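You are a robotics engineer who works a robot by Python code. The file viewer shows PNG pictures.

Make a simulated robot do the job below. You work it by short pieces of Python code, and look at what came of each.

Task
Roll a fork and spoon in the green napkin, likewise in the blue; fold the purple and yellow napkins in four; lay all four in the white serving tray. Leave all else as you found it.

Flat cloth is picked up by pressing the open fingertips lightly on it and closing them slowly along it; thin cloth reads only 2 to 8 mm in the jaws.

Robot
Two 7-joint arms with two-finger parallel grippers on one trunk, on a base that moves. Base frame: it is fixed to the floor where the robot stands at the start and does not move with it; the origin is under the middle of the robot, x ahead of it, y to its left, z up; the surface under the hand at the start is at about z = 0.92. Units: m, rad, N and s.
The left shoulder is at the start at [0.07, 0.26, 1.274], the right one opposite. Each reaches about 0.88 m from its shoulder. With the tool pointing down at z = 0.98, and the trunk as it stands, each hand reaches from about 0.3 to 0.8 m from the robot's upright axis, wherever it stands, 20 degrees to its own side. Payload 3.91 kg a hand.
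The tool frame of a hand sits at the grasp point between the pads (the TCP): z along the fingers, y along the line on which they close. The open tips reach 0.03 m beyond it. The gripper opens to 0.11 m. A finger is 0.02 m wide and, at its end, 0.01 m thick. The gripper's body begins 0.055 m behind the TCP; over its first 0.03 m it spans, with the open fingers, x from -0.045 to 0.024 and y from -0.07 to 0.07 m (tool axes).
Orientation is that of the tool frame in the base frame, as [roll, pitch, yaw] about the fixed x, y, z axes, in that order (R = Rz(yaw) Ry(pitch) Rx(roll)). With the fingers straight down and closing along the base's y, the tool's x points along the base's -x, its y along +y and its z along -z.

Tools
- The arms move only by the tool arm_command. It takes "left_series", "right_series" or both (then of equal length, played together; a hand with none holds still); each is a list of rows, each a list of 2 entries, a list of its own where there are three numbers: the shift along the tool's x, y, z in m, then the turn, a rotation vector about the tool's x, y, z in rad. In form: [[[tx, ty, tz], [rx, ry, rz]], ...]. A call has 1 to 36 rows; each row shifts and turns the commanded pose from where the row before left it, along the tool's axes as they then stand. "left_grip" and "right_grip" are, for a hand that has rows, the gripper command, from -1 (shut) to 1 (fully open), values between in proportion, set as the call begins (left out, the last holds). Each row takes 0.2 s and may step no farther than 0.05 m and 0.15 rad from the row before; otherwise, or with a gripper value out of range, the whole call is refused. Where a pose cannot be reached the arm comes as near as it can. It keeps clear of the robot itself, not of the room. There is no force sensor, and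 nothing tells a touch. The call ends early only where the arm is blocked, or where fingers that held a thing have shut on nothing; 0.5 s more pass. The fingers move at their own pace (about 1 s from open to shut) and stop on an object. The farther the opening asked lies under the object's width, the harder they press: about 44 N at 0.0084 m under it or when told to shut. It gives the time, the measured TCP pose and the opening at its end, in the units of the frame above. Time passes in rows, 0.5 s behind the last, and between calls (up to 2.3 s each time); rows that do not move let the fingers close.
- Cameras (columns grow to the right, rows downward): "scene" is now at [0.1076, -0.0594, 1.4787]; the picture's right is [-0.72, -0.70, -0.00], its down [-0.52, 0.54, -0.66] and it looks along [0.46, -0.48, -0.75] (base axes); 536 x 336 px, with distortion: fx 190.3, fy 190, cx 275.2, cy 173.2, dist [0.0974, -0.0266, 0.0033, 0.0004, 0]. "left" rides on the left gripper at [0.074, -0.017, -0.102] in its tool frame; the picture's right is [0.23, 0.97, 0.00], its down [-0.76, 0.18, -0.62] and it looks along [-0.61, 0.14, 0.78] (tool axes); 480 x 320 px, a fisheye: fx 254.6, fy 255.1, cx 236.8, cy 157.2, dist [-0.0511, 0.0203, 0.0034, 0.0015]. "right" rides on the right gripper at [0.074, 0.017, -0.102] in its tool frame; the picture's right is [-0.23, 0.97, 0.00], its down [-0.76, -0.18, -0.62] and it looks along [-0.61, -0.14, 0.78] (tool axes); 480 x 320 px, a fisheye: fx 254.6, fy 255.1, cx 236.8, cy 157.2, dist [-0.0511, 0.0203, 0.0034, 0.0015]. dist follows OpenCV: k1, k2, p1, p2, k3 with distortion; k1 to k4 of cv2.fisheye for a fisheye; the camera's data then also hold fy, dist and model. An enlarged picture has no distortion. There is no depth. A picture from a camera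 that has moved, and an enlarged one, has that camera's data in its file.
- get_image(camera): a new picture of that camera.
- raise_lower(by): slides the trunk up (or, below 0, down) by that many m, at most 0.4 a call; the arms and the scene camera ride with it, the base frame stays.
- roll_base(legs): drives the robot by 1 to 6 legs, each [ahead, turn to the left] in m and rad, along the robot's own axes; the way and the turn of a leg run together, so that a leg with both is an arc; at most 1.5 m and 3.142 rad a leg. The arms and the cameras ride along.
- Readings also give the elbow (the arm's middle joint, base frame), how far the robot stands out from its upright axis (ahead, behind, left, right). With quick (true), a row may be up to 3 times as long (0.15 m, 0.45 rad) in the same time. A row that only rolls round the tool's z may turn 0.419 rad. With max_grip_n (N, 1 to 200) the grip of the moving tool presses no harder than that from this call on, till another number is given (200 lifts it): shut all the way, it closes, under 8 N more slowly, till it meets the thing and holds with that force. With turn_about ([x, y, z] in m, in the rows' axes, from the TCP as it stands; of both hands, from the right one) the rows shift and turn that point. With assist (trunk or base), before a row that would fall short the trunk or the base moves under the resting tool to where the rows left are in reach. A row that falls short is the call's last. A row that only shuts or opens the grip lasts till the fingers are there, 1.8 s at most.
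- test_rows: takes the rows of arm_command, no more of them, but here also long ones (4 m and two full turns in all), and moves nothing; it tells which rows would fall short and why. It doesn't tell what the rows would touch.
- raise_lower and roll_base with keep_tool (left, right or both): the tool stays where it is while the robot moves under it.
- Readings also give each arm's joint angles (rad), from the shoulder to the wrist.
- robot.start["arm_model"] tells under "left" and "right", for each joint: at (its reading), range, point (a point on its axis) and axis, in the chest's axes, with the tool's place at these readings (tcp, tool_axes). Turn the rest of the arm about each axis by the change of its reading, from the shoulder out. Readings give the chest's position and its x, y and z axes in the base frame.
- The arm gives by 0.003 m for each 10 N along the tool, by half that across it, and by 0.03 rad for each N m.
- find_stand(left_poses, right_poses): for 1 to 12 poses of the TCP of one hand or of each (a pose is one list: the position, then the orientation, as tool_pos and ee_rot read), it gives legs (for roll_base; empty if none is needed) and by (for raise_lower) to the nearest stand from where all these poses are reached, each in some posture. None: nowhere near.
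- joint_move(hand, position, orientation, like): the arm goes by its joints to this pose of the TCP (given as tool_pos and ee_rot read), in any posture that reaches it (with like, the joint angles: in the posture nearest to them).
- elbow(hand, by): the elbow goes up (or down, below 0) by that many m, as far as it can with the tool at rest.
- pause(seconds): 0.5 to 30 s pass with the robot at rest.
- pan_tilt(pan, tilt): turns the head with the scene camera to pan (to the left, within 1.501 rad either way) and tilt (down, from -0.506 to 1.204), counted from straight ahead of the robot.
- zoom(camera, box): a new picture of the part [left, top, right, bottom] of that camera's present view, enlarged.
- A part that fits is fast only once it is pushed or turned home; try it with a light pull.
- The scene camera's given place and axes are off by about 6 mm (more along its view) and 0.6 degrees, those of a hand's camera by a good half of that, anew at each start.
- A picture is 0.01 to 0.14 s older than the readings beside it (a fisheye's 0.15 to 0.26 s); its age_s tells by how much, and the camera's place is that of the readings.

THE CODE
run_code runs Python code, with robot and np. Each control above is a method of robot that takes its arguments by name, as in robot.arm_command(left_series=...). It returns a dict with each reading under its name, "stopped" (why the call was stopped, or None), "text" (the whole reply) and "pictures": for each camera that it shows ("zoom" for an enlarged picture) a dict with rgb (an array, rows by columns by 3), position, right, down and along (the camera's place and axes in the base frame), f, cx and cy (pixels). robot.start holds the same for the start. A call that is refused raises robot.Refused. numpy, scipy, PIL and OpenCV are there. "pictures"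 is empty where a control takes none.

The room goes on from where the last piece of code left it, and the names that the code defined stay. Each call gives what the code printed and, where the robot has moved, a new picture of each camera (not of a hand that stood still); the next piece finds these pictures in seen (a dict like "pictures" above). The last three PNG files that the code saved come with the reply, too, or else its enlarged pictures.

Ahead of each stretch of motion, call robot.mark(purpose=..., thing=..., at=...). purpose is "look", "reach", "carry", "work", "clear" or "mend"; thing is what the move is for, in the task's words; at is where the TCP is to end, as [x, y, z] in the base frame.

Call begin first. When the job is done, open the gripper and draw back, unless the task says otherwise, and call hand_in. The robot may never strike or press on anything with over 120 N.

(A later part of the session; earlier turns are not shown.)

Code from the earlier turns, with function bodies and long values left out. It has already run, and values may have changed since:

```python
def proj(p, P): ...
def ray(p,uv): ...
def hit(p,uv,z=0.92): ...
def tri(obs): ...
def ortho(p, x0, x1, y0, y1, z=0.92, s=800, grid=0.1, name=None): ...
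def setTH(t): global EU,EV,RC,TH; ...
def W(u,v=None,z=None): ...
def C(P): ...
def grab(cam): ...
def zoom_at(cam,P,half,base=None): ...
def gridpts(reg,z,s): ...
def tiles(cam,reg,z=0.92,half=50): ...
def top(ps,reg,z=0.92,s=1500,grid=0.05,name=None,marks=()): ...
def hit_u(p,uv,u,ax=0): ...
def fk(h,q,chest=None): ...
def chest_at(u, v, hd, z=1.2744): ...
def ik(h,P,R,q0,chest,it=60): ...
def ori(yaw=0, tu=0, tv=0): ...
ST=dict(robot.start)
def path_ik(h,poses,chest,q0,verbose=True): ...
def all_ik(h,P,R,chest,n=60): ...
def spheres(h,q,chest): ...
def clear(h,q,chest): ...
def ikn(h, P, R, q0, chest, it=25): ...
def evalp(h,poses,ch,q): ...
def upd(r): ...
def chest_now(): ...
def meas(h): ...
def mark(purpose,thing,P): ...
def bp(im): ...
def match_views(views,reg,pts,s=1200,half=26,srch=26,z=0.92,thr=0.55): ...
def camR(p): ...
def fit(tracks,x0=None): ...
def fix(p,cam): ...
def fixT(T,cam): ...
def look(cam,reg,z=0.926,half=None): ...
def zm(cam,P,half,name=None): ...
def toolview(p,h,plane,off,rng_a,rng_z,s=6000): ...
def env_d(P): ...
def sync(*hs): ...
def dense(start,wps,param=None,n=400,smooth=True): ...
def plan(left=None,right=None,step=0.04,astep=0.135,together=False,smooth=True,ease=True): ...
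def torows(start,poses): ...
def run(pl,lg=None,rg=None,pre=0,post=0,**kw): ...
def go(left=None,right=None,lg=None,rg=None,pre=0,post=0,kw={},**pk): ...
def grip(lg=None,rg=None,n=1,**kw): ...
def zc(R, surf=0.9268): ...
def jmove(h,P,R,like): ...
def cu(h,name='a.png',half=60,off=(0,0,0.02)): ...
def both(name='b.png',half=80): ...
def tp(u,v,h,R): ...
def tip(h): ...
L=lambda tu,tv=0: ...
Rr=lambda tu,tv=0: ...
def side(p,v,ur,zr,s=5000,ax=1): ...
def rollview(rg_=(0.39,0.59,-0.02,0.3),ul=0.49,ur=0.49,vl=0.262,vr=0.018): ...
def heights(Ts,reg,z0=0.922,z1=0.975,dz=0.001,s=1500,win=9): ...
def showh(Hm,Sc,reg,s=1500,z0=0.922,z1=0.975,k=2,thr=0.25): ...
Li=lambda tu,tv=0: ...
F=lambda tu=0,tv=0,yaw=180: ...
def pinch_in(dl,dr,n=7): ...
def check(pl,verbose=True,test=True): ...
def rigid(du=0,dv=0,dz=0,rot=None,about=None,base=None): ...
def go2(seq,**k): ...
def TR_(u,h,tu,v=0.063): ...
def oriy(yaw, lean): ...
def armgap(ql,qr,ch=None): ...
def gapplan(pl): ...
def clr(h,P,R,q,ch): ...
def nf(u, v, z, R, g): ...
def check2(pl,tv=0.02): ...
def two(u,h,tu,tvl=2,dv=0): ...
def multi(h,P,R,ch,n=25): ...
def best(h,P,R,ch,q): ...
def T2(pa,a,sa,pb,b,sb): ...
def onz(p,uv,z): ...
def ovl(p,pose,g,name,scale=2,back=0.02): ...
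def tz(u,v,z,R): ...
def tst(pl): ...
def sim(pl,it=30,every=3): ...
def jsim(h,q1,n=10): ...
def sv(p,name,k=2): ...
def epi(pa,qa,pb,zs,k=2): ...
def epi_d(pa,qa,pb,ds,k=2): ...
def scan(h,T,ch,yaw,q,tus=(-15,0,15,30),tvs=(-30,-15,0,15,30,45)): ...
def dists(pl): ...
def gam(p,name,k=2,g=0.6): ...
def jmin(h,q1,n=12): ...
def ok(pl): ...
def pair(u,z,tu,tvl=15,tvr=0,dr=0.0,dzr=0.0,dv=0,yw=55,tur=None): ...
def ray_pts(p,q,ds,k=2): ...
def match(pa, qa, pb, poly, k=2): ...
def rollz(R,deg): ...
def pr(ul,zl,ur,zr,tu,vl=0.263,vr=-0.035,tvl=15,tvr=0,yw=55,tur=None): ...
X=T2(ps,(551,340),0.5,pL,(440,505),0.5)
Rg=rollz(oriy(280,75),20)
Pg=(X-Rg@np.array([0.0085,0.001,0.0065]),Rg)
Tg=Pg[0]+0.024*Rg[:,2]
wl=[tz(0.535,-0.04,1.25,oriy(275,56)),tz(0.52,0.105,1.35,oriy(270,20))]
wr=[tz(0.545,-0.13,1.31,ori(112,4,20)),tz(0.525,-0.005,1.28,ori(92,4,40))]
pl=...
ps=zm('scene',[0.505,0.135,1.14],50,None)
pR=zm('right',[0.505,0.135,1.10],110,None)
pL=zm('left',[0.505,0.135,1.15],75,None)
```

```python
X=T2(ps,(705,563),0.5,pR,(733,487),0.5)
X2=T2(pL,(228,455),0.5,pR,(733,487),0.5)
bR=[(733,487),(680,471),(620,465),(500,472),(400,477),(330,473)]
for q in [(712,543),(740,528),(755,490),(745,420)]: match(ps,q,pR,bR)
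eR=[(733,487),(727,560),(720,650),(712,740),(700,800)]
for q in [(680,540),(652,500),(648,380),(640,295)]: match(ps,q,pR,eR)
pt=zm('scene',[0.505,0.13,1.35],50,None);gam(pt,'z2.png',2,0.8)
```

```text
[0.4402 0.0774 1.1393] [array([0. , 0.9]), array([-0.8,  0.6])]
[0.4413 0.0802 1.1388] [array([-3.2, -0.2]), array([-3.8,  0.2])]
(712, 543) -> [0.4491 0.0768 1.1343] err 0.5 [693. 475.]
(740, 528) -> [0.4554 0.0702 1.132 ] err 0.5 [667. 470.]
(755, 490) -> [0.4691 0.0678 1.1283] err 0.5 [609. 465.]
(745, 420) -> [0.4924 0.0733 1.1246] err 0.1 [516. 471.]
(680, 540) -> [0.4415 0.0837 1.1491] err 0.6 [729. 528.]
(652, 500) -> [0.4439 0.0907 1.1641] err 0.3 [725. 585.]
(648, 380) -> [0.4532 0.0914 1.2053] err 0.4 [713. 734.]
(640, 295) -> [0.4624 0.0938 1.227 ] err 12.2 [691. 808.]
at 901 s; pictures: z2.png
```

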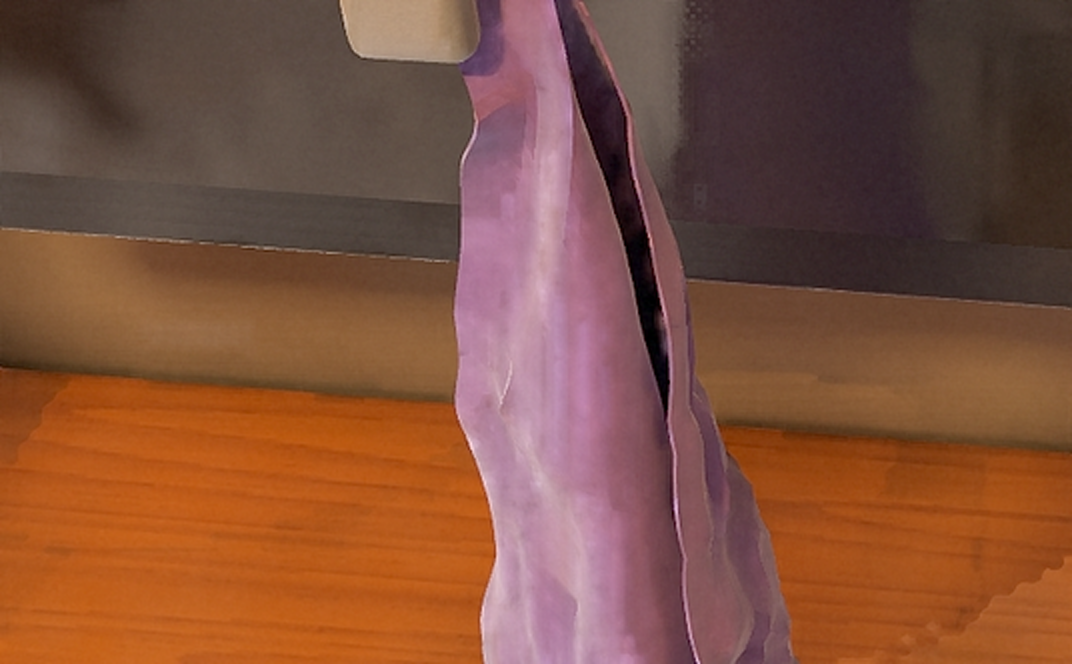

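```python
Pl,Rl=meas('left');Xl=Rl.T@(X-Pl)
Pn=tz(0.495,0.20,1.415,ori(348,0,0));Xe=Pn[0]+Pn[1]@Xl;print(Xe)
Rg=oriy(58,65)
pl=plan([Pn],[tz(*(Xe+[0,0,0.006]-0.06*Rg[:,2]),Rg)],step=0.012,astep=0.075)
tst(pl);sim(pl,every=6);check2(pl)
mark('mend','purple napkin',pl['right'][-1][0])
run(pl)
upd(robot.pause(seconds=5))
ps=zm('scene',Xe,32,None);gam(ps,'z1.png',2,0.8)
pR=zm('right',Xe,70,None);gam(pR,'r.png',2,0.7)
pL=zm('left',Xe,55,None);gam(pL,'l.png',2,0.8)
```

```text
[0.54411797 0.1247881  1.13887408]
20 every row is in reach
l 0 0.000 0.41 [ 2.55  0.1  -2.01  1.75 -1.05  0.9   1.55] elb [0.32 0.33 1.72] wr [0.5  0.14 1.63] [0.16 0.95 0.1 ]
l 6 0.000 0.40 [ 2.56  0.14 -2.02  1.78 -1.06  0.89  1.96] elb [0.32 0.35 1.72] wr [0.5  0.16 1.63] [0.15 0.97 0.1 ]
l 12 0.000 0.38 [ 2.56  0.19 -2.02  1.81 -1.09  0.88  2.36] elb [0.32 0.37 1.72] wr [0.5  0.18 1.63] [0.14 0.98 0.11]
l 18 0.000 0.25 [ 2.54  0.24 -1.99  1.84 -1.16  0.86  2.75] elb [0.32 0.39 1.72] wr [0.5  0.2  1.63] [0.12 0.99 0.13]
l 19 0.000 0.22 [ 2.54  0.24 -1.99  1.84 -1.17  0.86  2.78] elb [0.32 0.39 1.72] wr [0.49 0.2  1.63] [0.12 0.99 0.13]
r 0 0.000 0.21 [ 1.28  0.99 -1.78  2.31 -0.22 -0.11  1.15] elb [ 0.45 -0.49  1.34] wr [ 0.48 -0.19  1.25] [0.58 0.3  0.12]
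r 6 0.000 0.14 [ 1.05  0.92 -1.49  2.37 -0.32 -0.39  1.23] elb [ 0.45 -0.47  1.29] wr [ 0.46 -0.16  1.25] [0.55 0.32 0.12]
r 12 0.000 0.10 [ 0.99  0.81 -1.44  2.41 -0.31 -0.68  1.29] elb [ 0.46 -0.44  1.26] wr [ 0.44 -0.13  1.26] [0.52 0.35 0.13]
r 18 0.000 0.09 [ 0.96  0.67 -1.44  2.42 -0.25 -0.97  1.31] elb [ 0.48 -0.39  1.24] wr [ 0.41 -0.09  1.26] [0.49 0.4  0.12]
r 19 0.000 0.09 [ 0.96  0.66 -1.44  2.42 -0.24 -1.    1.3 ] elb [ 0.48 -0.39  1.24] wr [ 0.41 -0.09  1.26] [0.49 0.4  0.12]
left 20 rows; err 0.000 margin 0.22 clear L/R/TV/back [0.118 0.951 0.099 0.341] [19  0  0  0] q [ 2.54  0.24 -1.99  1.84 -1.16  0.86  2.78] elb [0.32 0.39 1.72]
right 20 rows; err 0.000 margin 0.09 clear L/R/TV/back [0.491 0.308 0.108 0.35 ] [19  0 19 19] q [ 1.07  0.66 -1.62  2.42 -0.07 -1.    1.26] elb [ 0.49 -0.39  1.26]
left t905.9 at [0.4942 0.2027 1.4379] dev mm [-0.8  2.7 -1.1] rot [-0.006 -0.002  0.001] w 0.0018 elb [0.33 0.4  1.7 ] cl [0.104 0.996 0.128]
right t905.9 at [0.5036 0.0598 1.1819] dev mm [-0.2 -0.4  1.5] rot [-0.004 -0.001 -0.002] w 0.0169 elb [ 0.51 -0.38  1.3 ] cl [0.491 0.413 0.089]
at 911 s; pictures: scene, right, left, z1.png, r.png, l.png
```

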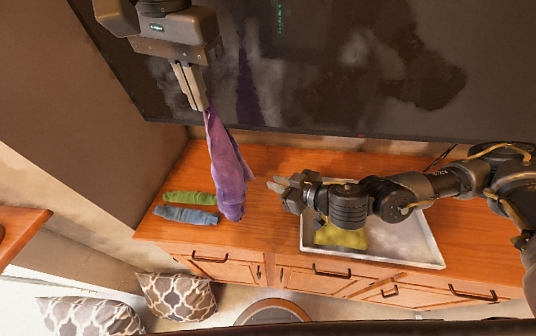

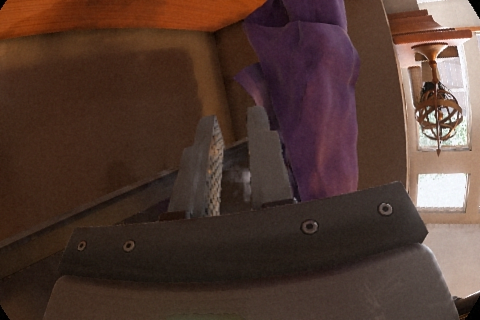

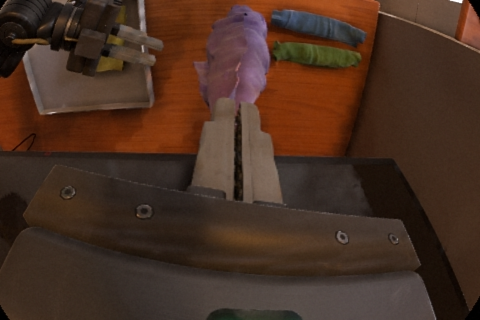

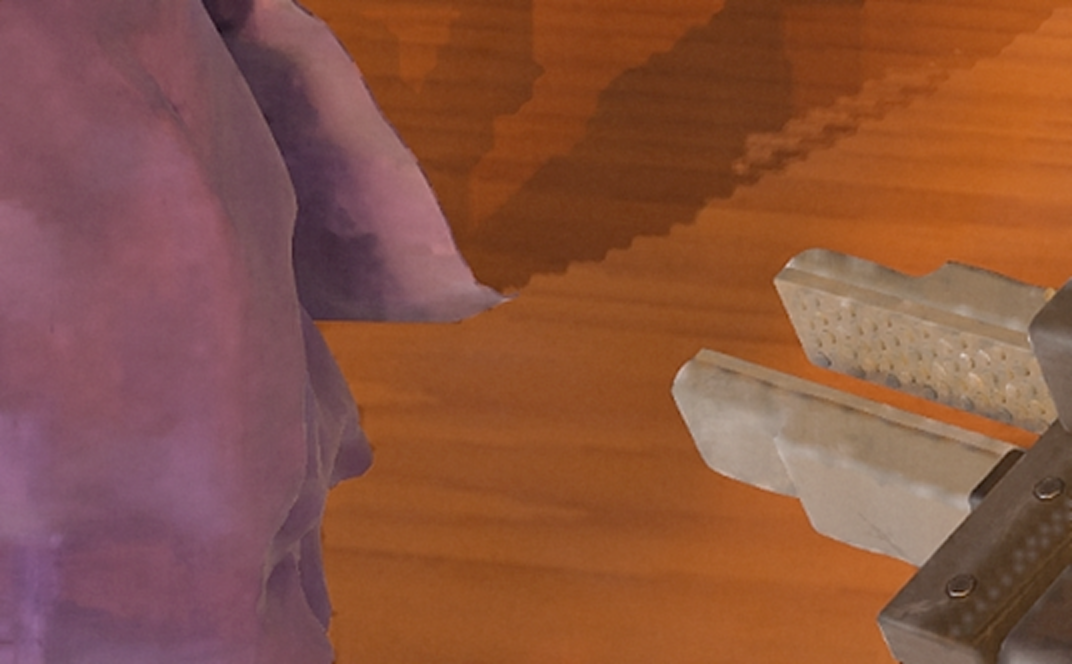

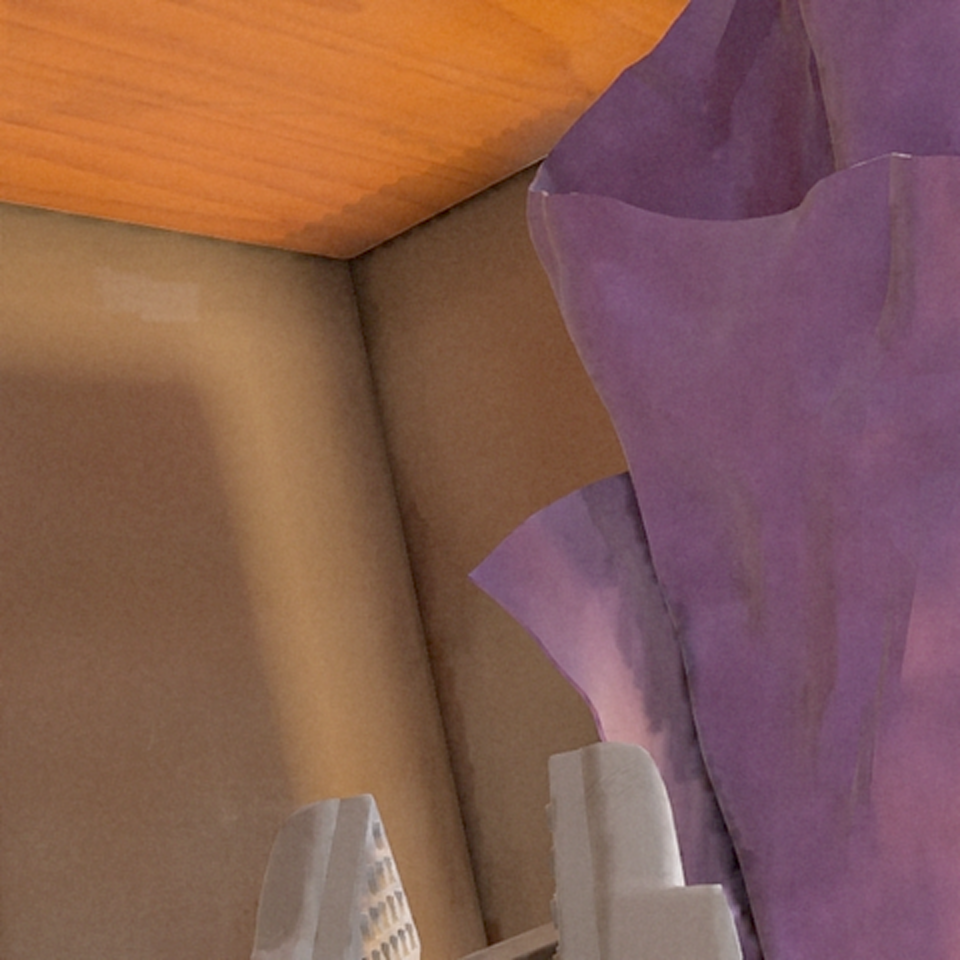

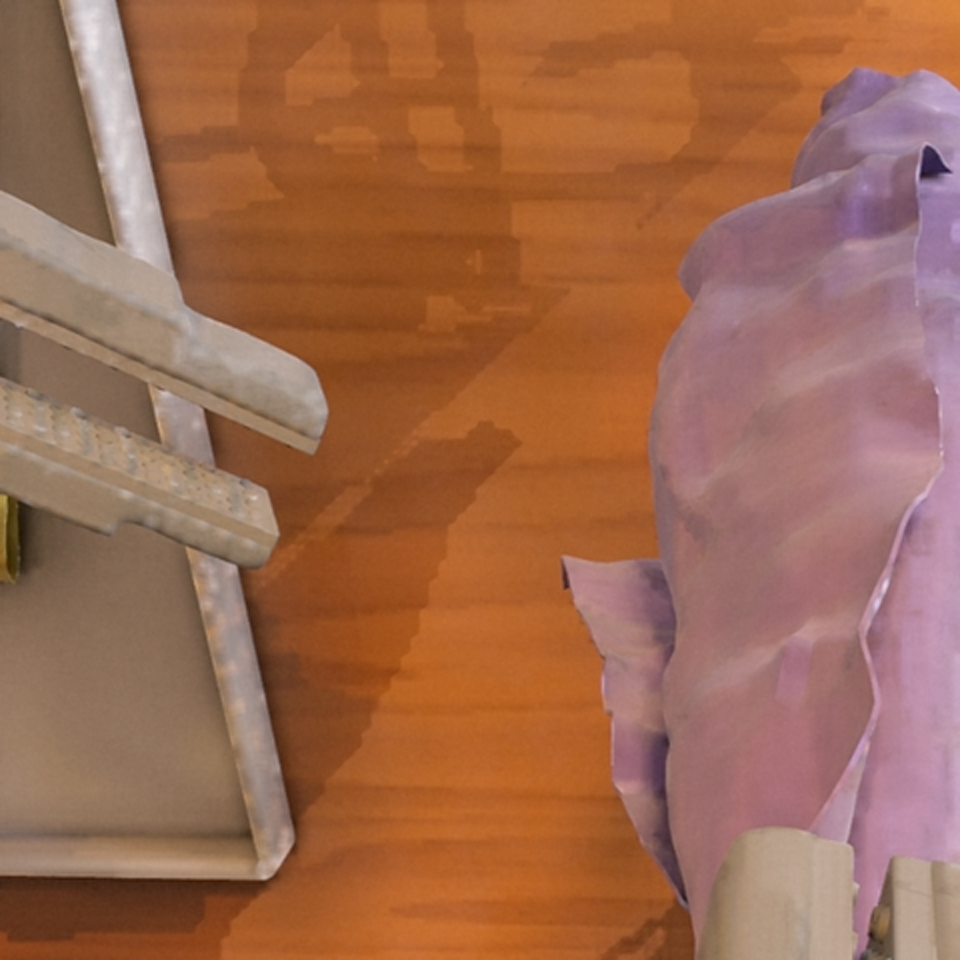

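```python
X=T2(ps,(512,298),0.5,pR,(470,575),0.5)
X2=T2(pL,(565,589),0.5,pR,(470,575),0.5);X3=T2(pL,(563,557),0.5,pR,(470,575),0.5)
bR=[(470,575),(500,545),(540,512),(580,490),(628,471)]
for q in [(485,312),(455,322),(400,322),(320,320)]: match(ps,q,pR,bR)
eR=[(470,575),(500,602),(540,645),(585,698),(603,740)]
for q in [(480,283),(455,250),(435,205),(410,155)]: match(ps,q,pR,eR)
```

```text
[0.5519 0.1319 1.1373] [array([ 0.2, -0.2]), array([ 0.3, -0.2])]
[0.5524 0.132  1.1374] [array([ 0.3, -0.6]), array([-0.9,  0.6])]
[0.5477 0.1304 1.1369] [array([-2.9,  4.8]), array([ 7.8, -4.9])]
(485, 312) -> [0.5503 0.137  1.1342] err 0.6 [496. 548.]
(455, 322) -> [0.5492 0.1428 1.1315] err 0.6 [522. 526.]
(400, 322) -> [0.5505 0.1538 1.128 ] err 1.2 [554. 503.]
(320, 320) -> [0.5515 0.1698 1.1247] err 0.9 [602. 482.]
(480, 283) -> [0.5497 0.1371 1.1438] err 0.4 [513. 615.]
(455, 250) -> [0.5626 0.1449 1.1361] err 3.6 [468. 578.]
(435, 205) -> [0.5722 0.1504 1.137 ] err 32.0 [445. 595.]
(410, 155) -> [0.5832 0.1574 1.1376] err 59.2 [422. 610.]
at 911 s; pictures: none, as the robot has not moved
```

```python
Rg=oriy(92,66)
Rg=max([rollz(Rg,s) for s in (-12,12)],key=lambda R:abs(R[:,1]@np.array([0.95,0,0.3])));print(np.round(Rg[:,1],2))
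Pg=(X-Rg@np.array([0.007,-0.0005,0.006]),Rg);Tg=Pg[0]+0.024*Rg[:,2];print(Tg)
pl=plan(None,[tz(*(Tg-0.043*Rg[:,2]),Rg)],step=0.015,astep=0.1);sim(pl);check2(pl)
mark('mend','purple napkin',Pg[0])
run(pl)
pR=zm('right',X,65,None);ovl(pR,Pg,0.017,'r.png')
ps=zm('scene',X,30,None);ovl(ps,Pg,0.017,'z1.png')
```

```text
[-0.97 -0.12 -0.19]
[0.54925366 0.15102612 1.13617425]
r 0 0.000 0.11 [ 1.16  0.67 -1.73  2.4   0.01 -0.93  1.25] elb [ 0.5  -0.39  1.28] wr [ 0.42 -0.09  1.26] [0.49 0.4  0.1 ]
r 3 0.000 0.26 [ 1.12  0.71 -1.57  2.26 -0.22 -0.54  1.19] elb [ 0.49 -0.4   1.28] wr [ 0.47 -0.09  1.25] [0.48 0.39 0.1 ]
r 6 0.000 0.44 [ 1.13  0.69 -1.49  2.07 -0.36 -0.18  1.05] elb [ 0.5  -0.39  1.28] wr [ 0.53 -0.09  1.24] [0.47 0.4  0.07]
r 8 0.000 0.54 [ 1.15  0.66 -1.48  1.97 -0.42 -0.02  0.96] elb [ 0.51 -0.38  1.29] wr [ 0.56 -0.08  1.24] [0.47 0.41 0.05]
right 9 rows; err 0.000 margin 0.11 clear L/R/TV/back [0.465 0.396 0.054 0.296] [8 3 8 8] q [ 1.33  0.65 -1.77  1.98 -0.2  -0.    1.03] elb [ 0.52 -0.38  1.33]
right t913.0 at [0.552  0.0894 1.1649] dev mm [ 0.6 -0.5  1.5] rot [-0.006  0.    -0.002] w 0.0169 elb [ 0.53 -0.37  1.36] cl [0.465 0.419 0.053]
at 913 s; pictures: scene, right, r.png, z1.png
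```

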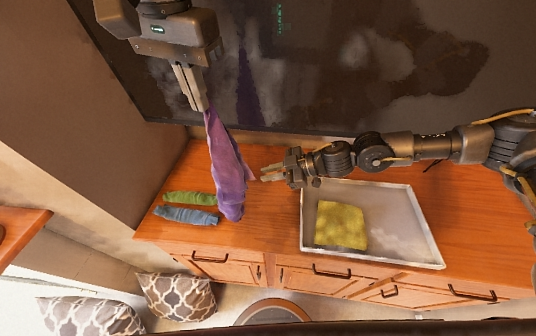

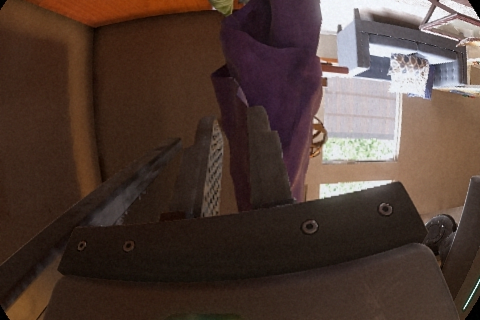

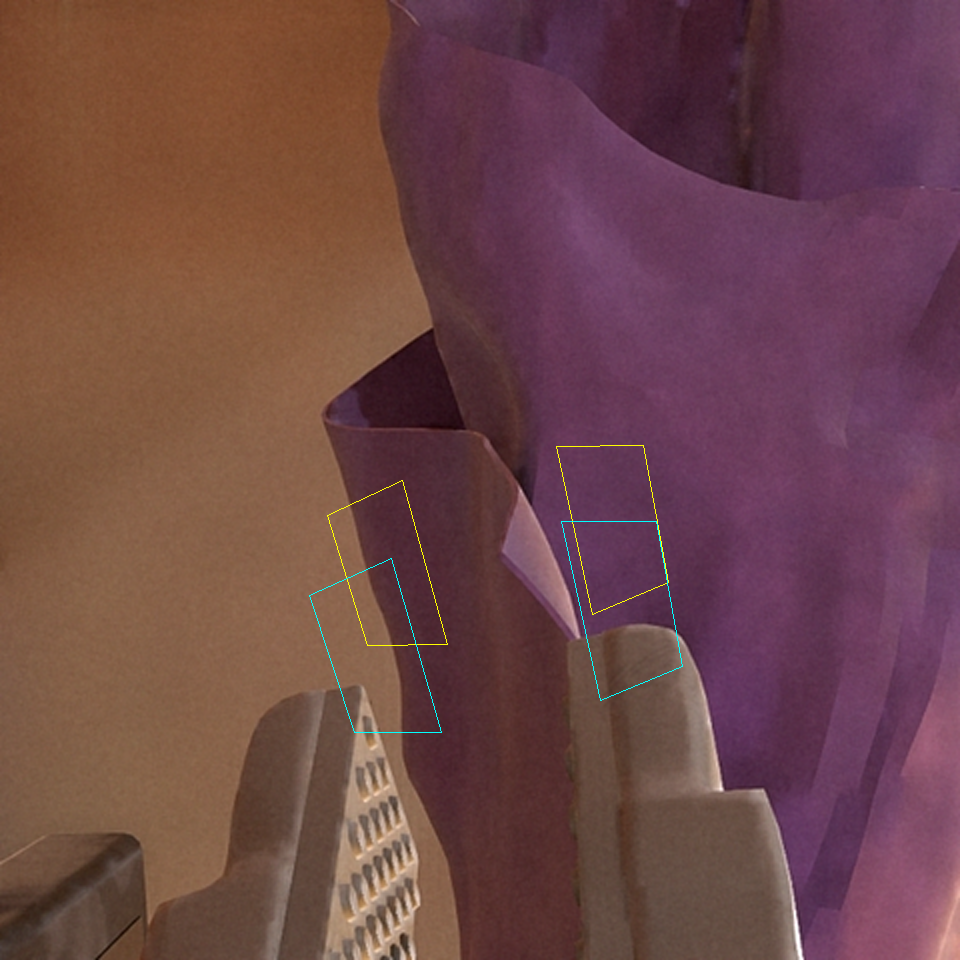

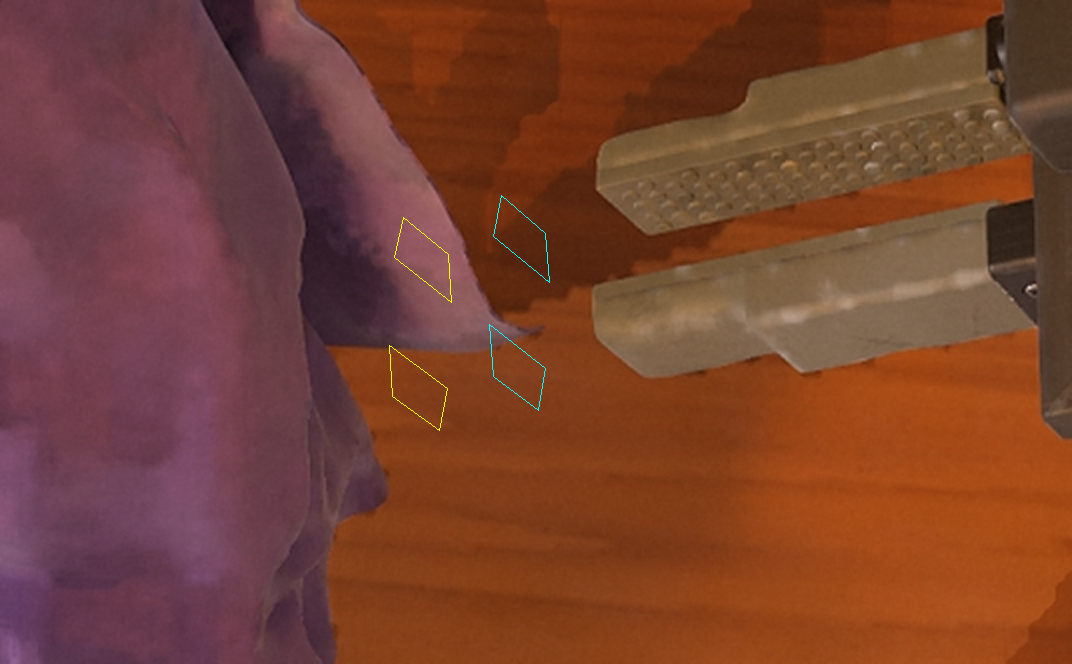

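```python
X=T2(ps,(543,328),0.5,pR,(502,553),0.5)
Pg=(X-Rg@np.array([0.007,-0.0035,0.006]),Rg);Tg=Pg[0]+0.024*Rg[:,2];print(Tg)
ovl(pR,Pg,0.017,'r0.png',1)
go(None,[tz(*(Tg-0.03*Rg[:,2]),Rg),Pg],step=0.012)
pR=zm('right',X,60,None);gam(pR,'r.png',2,0.6)
ps=zm('scene',X,30,'z1.png')
```

```text
[0.5499 0.1292 1.1368] [array([-0.1,  1.1]), array([-1.6,  1.2])]
[0.54432455 0.14796638 1.13511449]
right t914.4 at [0.5452 0.1257 1.1464] dev mm [ 0.1 -0.4  1.5] rot [-0.007  0.001 -0.004] w 0.0169 elb [ 0.54 -0.34  1.34] cl [0.429 0.455 0.059]
at 915 s; pictures: scene, right, r0.png, r.png, z1.png
```

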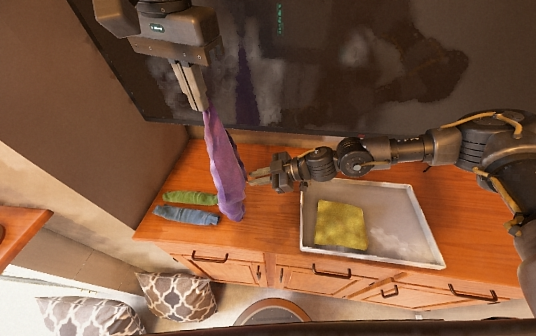

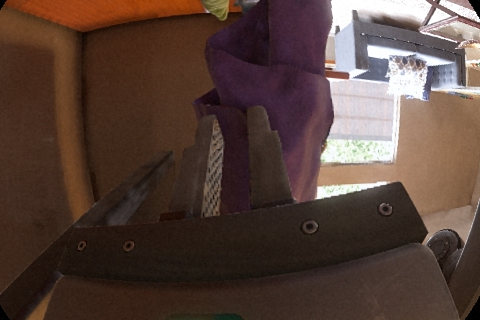

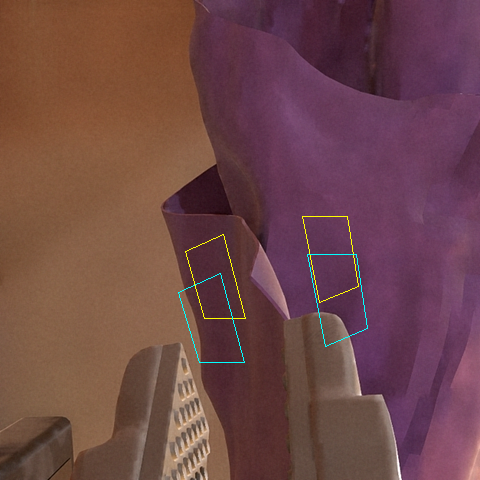

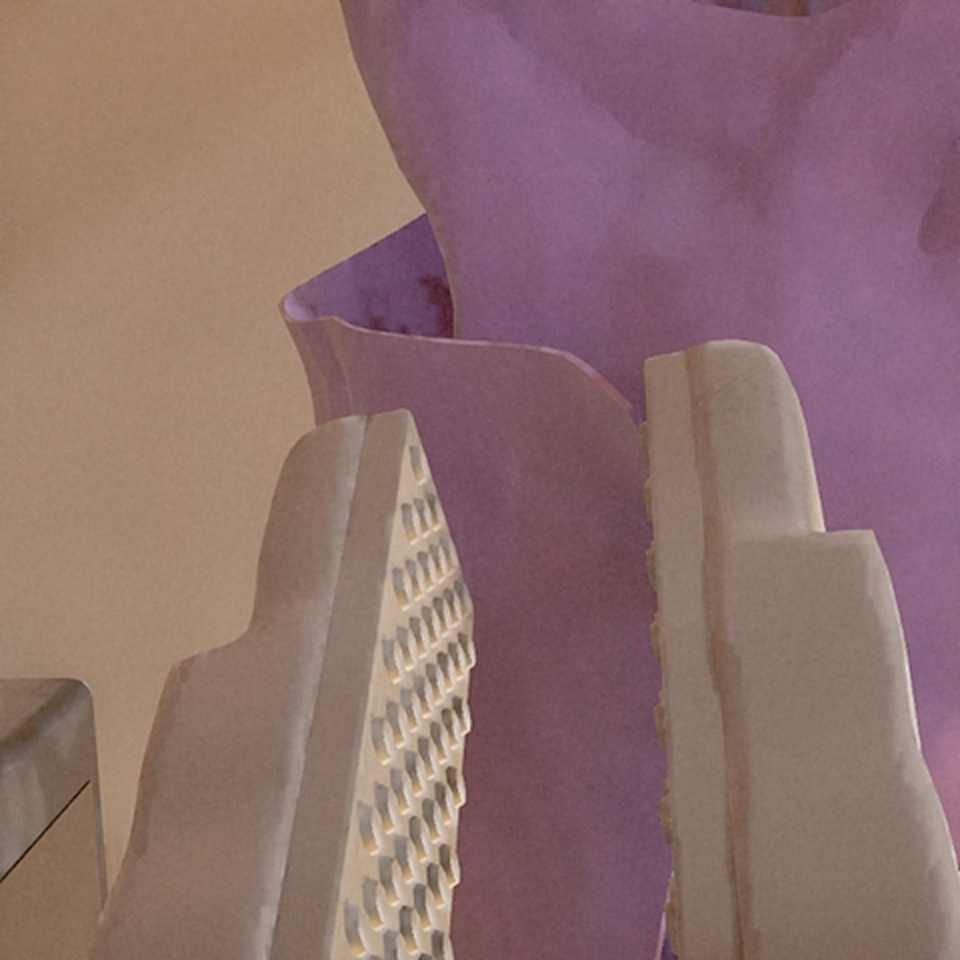

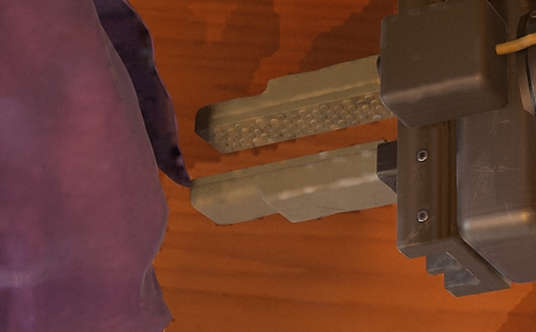

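```python
go(None,[tz(*(Tg-0.04*Rg[:,2]+[-0.004,0,0]),Rg)],rg=0.03,step=0.012)
upd(robot.pause(seconds=3))
pR=zm('right',X,65,None);gam(pR,'r.png',2,0.6)
ps=zm('scene',X,30,None);gam(ps,'z1.png',2,0.8)
pL=zm('left',X,45,None);gam(pL,'l.png',2,0.8)
```

```text
right t916.9 at [0.5425 0.089  1.1629] dev mm [ 0.1 -0.6  1.8] rot [-0.006 -0.008 -0.003] w 0.0299 elb [ 0.53 -0.37  1.36] cl [0.466 0.417 0.064]
at 920 s; pictures: scene, right, r.png, z1.png, l.png
```

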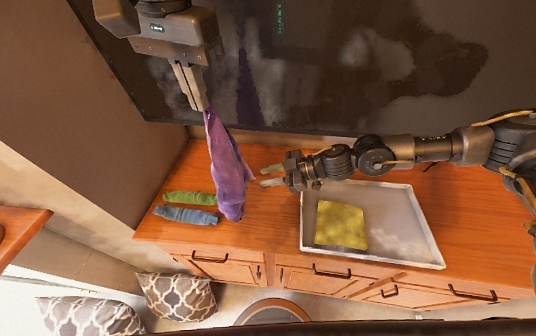

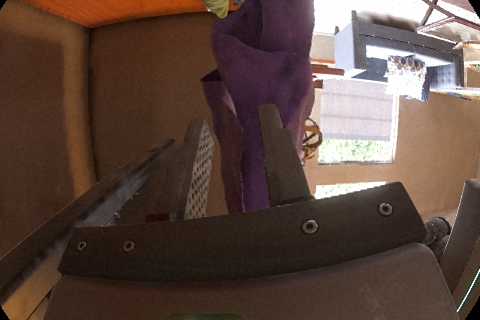

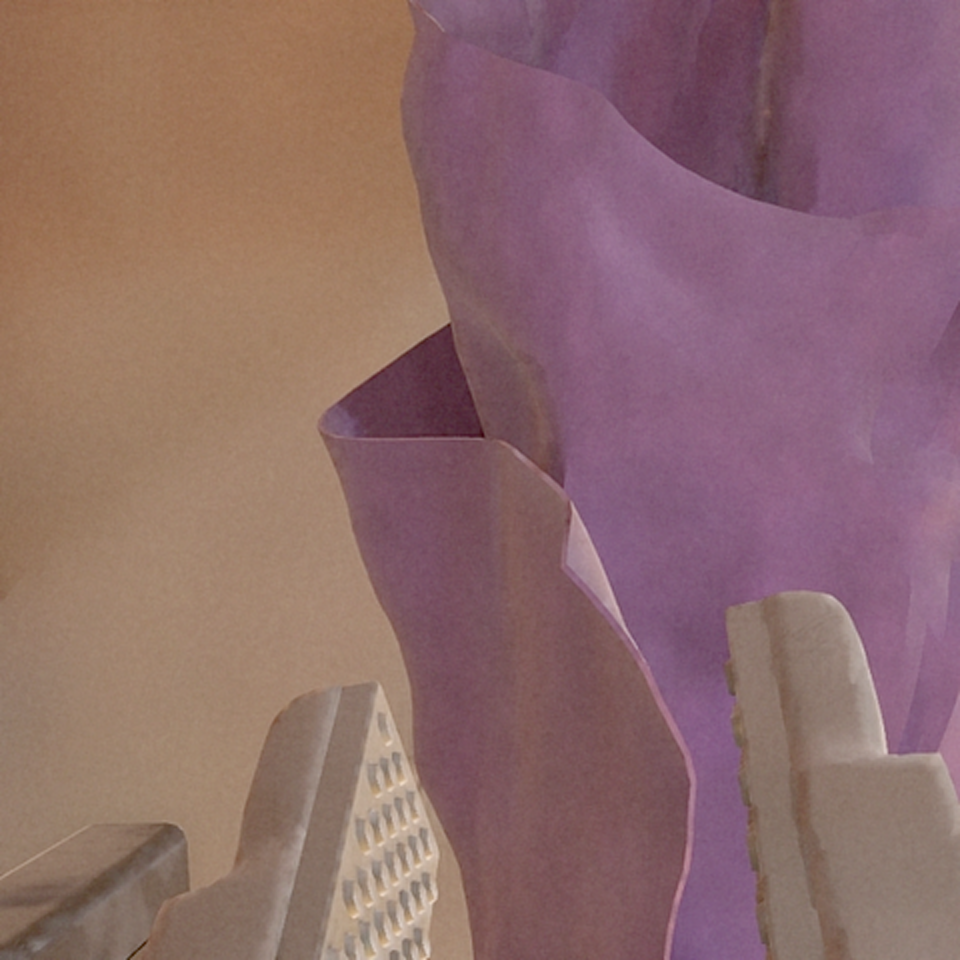

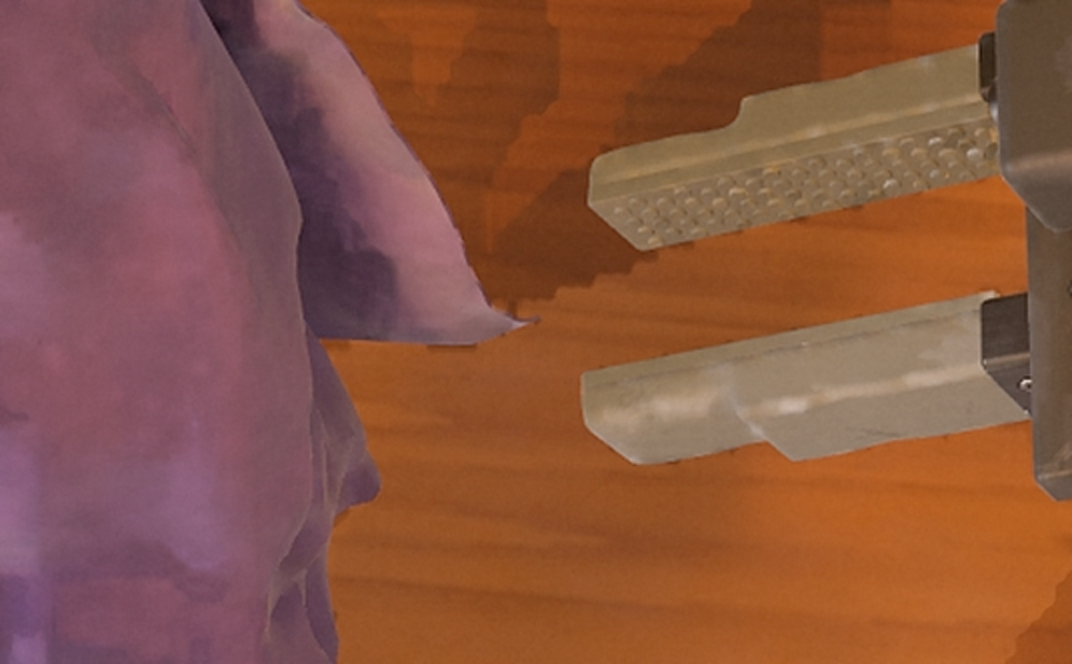

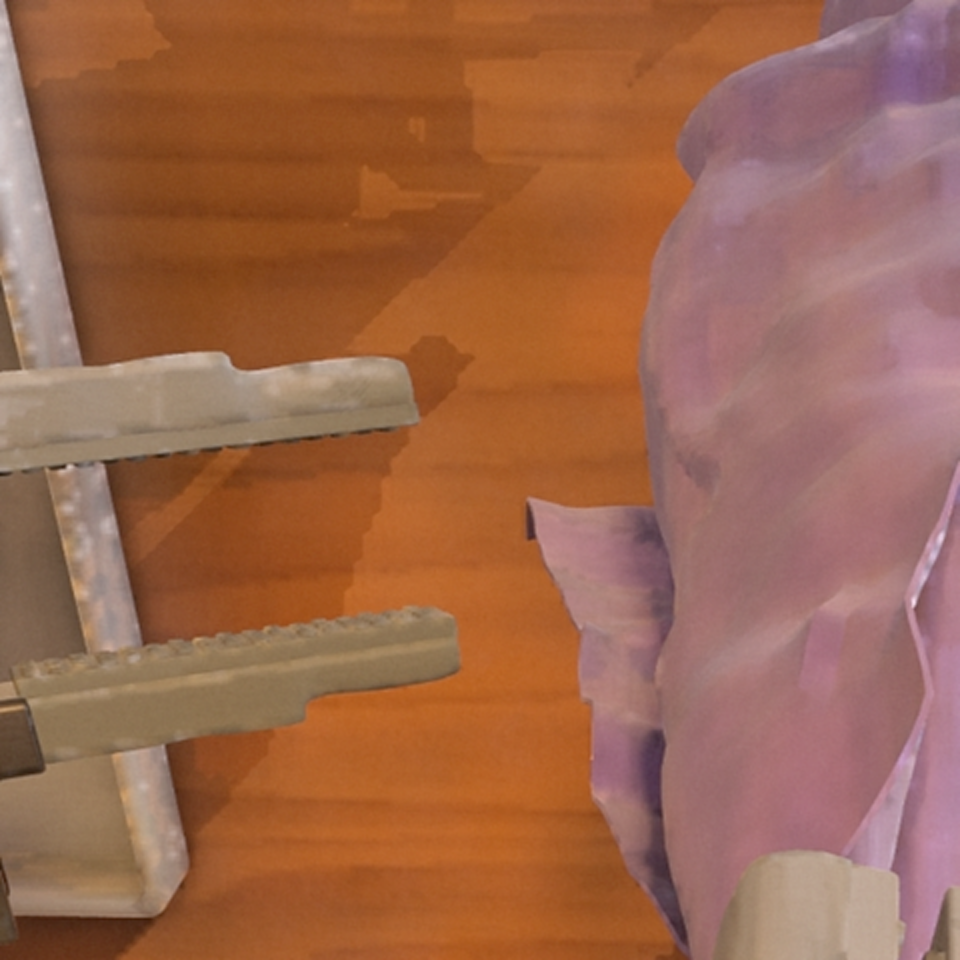

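```python
X=T2(ps,(540,320),0.5,pR,(564,568),0.5)
eR=[(564,568),(600,612),(640,660),(690,765),(692,860),(670,950)]
for q in [(492,305),(470,260),(450,215),(420,165)]: 
    Y=match(ps,q,pR,eR)
Pg=(X-Rg@np.array([0.007,-0.0075,0.006]),Rg);Tg=Pg[0]+0.024*Rg[:,2];print(Tg,tip('right'))
ovl(pR,Pg,0.03,'r.png');ovl(pL,Pg,0.03,'l.png')
```

```text
[0.5454 0.129  1.1392] [array([-1. ,  9.4]), array([-13.5,  10.2])]
(492, 305) -> [0.5298 0.1319 1.1693] err 1.3 [689. 878.]
(470, 260) -> [0.5317 0.1352 1.1784] err 5.4 [667. 955.]
(450, 215) -> [0.5369 0.1391 1.1832] err 64.4 [618. 988.]
(420, 165) -> [0.542  0.1445 1.1892] err 123.7 [ 572. 1026.]
[0.53592267 0.14722736 1.13671831] [0.54190451 0.11093922 1.15249012]
at 920 s; pictures: r.png, l.png
```

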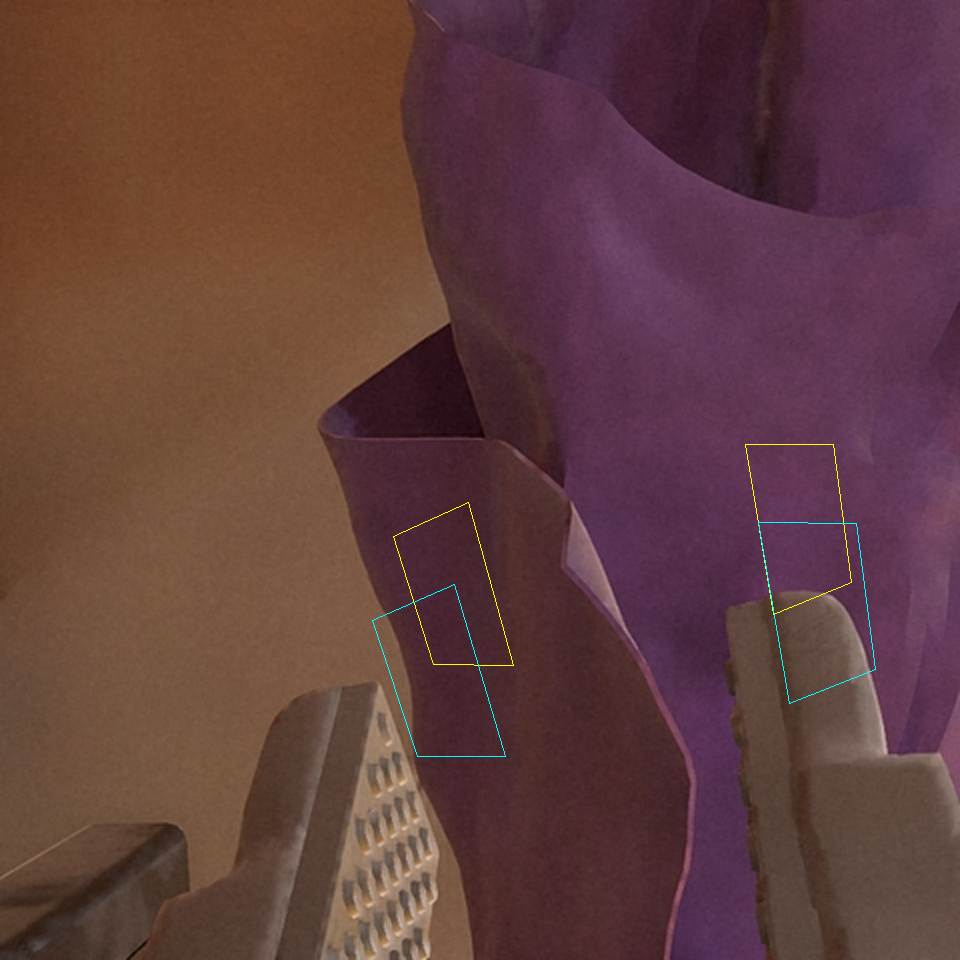

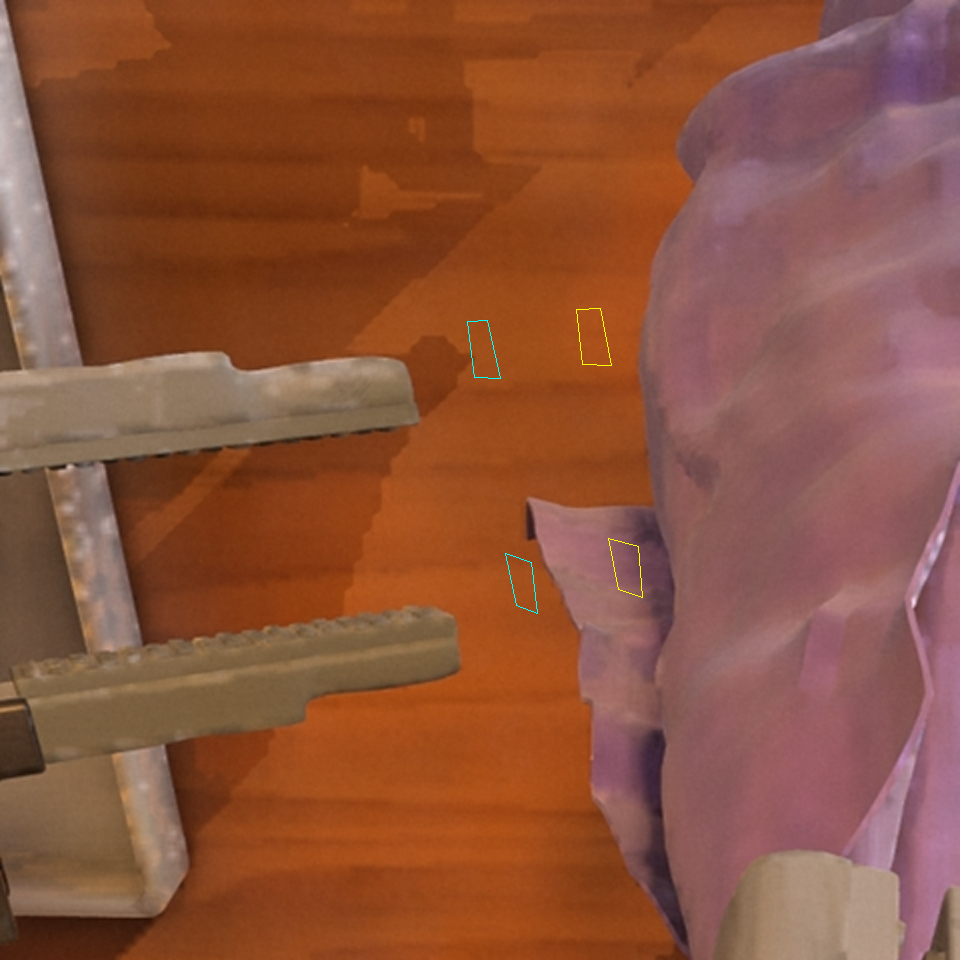

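```python
Tg=np.array([0.5395,0.148,1.135]);Pg=tz(*Tg,Rg)
go(None,[Pg],step=0.012)
pR=zm('right',X,60,None);gam(pR,'r.png',2,0.6)
pL=zm('left',X,45,None);gam(pL,'l.png',1,0.8)
```

```text
right t922.1 at [0.5405 0.1252 1.1456] dev mm [ 0.2 -0.9  0.8] rot [-0.007 -0.007 -0.002] w 0.0299 elb [ 0.54 -0.34  1.34] cl [0.43  0.454 0.06 ]
at 922 s; pictures: scene, right, r.png, l.png
```

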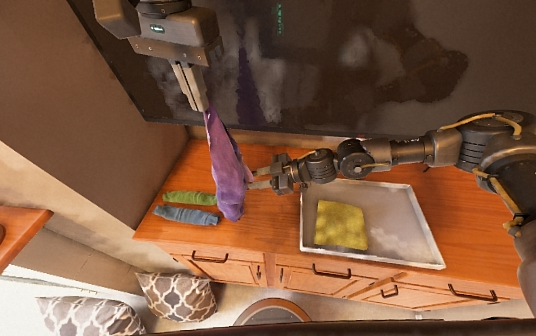

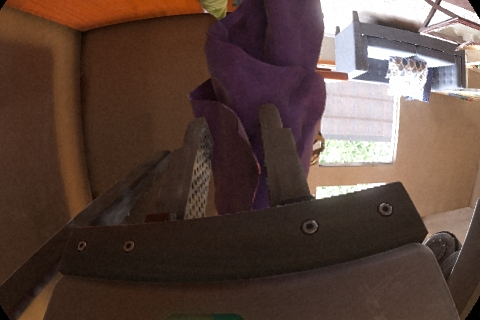

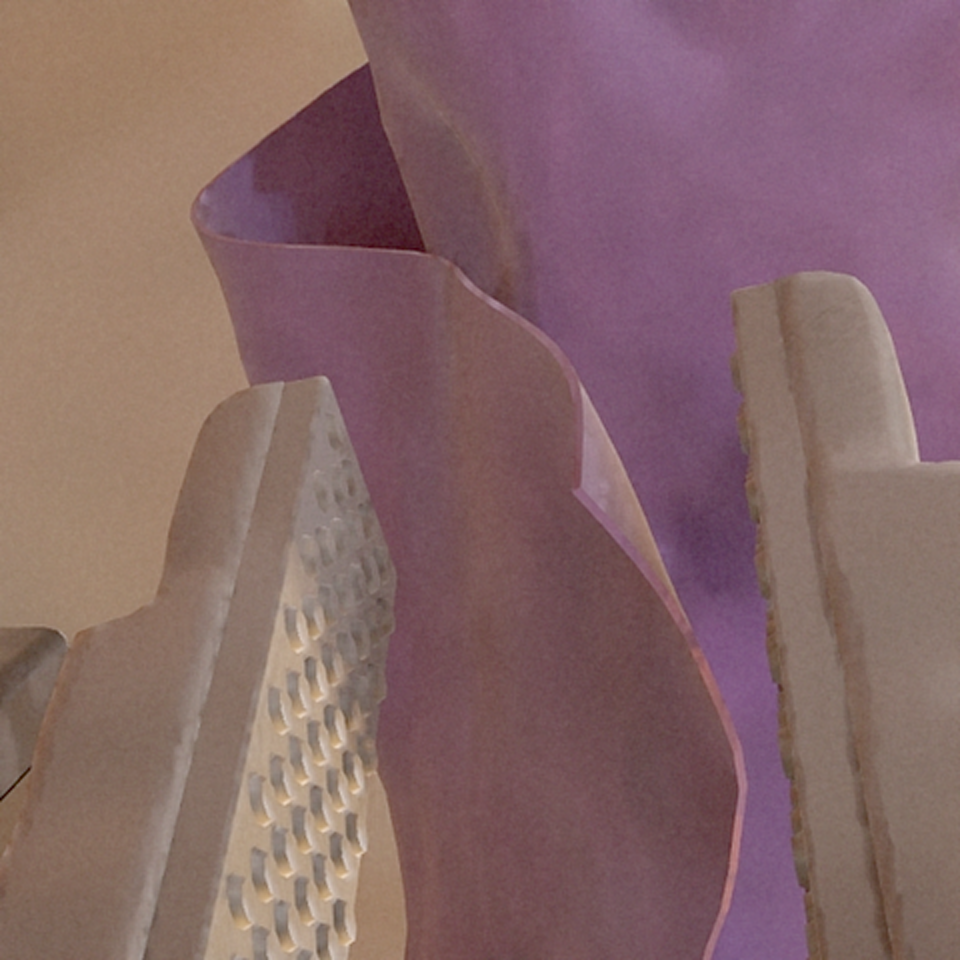

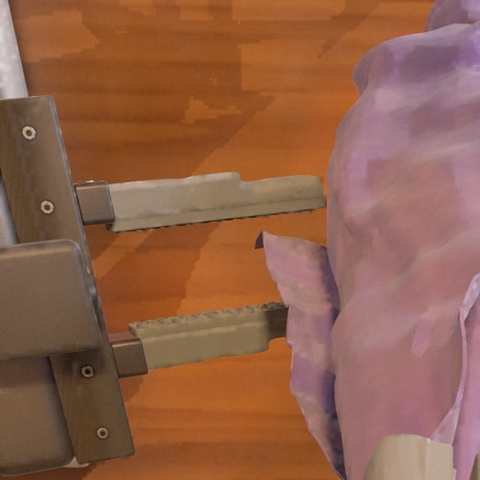

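```python
grip(rg=0.0,n=1,max_grip_n=20)
print(np.linalg.norm(tip('left')-tip('right')))
wl=[tz(0.49,0.205,1.405,ori(322,0,3)),tz(0.475,0.225,1.37,ori(292,0,8)),tz(0.465,0.26,1.30,ori(270,-2,15))]
wr=[tz(0.52,0.08,1.18,oriy(92,50)),tz(0.485,0.01,1.245,ori(85,-6,26)),tz(0.465,-0.026,1.30,ori(70,-10,6))]
pl=plan(wl,wr,step=0.018,astep=0.09,together=True)
o=ok(pl);print(o);check2(pl);gapplan(pl);dists(pl)
if o[0] and ST['right_width']>0.001:
    mark('mend','purple napkin',pl['left'][-1][0])
    run(pl)
    upd(robot.pause(seconds=1.5))
    ps=zm('scene',[0.465,0.115,1.17],85,None);sv(ps,'z1.png',2)
    both('b.png',80)
```

```text
right t923.8 at [0.541  0.125  1.1458] dev mm [ 0.7 -1.1  1. ] rot [-0.005 -0.005 -0.004] w 0.0016 elb [ 0.54 -0.34  1.34] cl [0.43  0.454 0.06 ]
0.2873229032831846
(True, 'every row is in reach')
left 18 rows; err 0.000 margin 0.25 clear L/R/TV/back [0.114 0.992 0.121 0.363] [0 1 6 6] q [ 2.44  0.18 -2.14  2.12 -1.11  0.6   1.58] elb [0.35 0.37 1.69]
right 18 rows; err 0.000 margin 0.23 clear L/R/TV/back [0.435 0.419 0.061 0.303] [0 5 0 0] q [ 2.25  0.41 -1.85  2.18 -1.01  0.62  2.38] elb [ 0.49 -0.3   1.63]
arm gap min 0.139 at row 17, end 0.139
[0.286 0.28  0.274 0.268 0.263 0.258 0.254 0.25  0.248 0.247 0.247 0.249
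 0.251 0.256 0.264 0.272 0.282 0.286]
left t928.1 at [0.4652 0.2561 1.3224] dev mm [-0.6  2.3 -0.8] rot [ 0.    -0.001  0.001] w 0.0018 elb [0.35 0.38 1.69] cl [0.111 1.006 0.137]
right t928.1 at [ 0.4684 -0.0288  1.3253] dev mm [-0.8 -0.3  1.8] rot [-0.004 -0.    -0.004] w 0.0018 elb [ 0.48 -0.3   1.64] cl [0.534 0.491 0.12 ]
at 930 s; pictures: scene, right, left, z1.png, b.png
```

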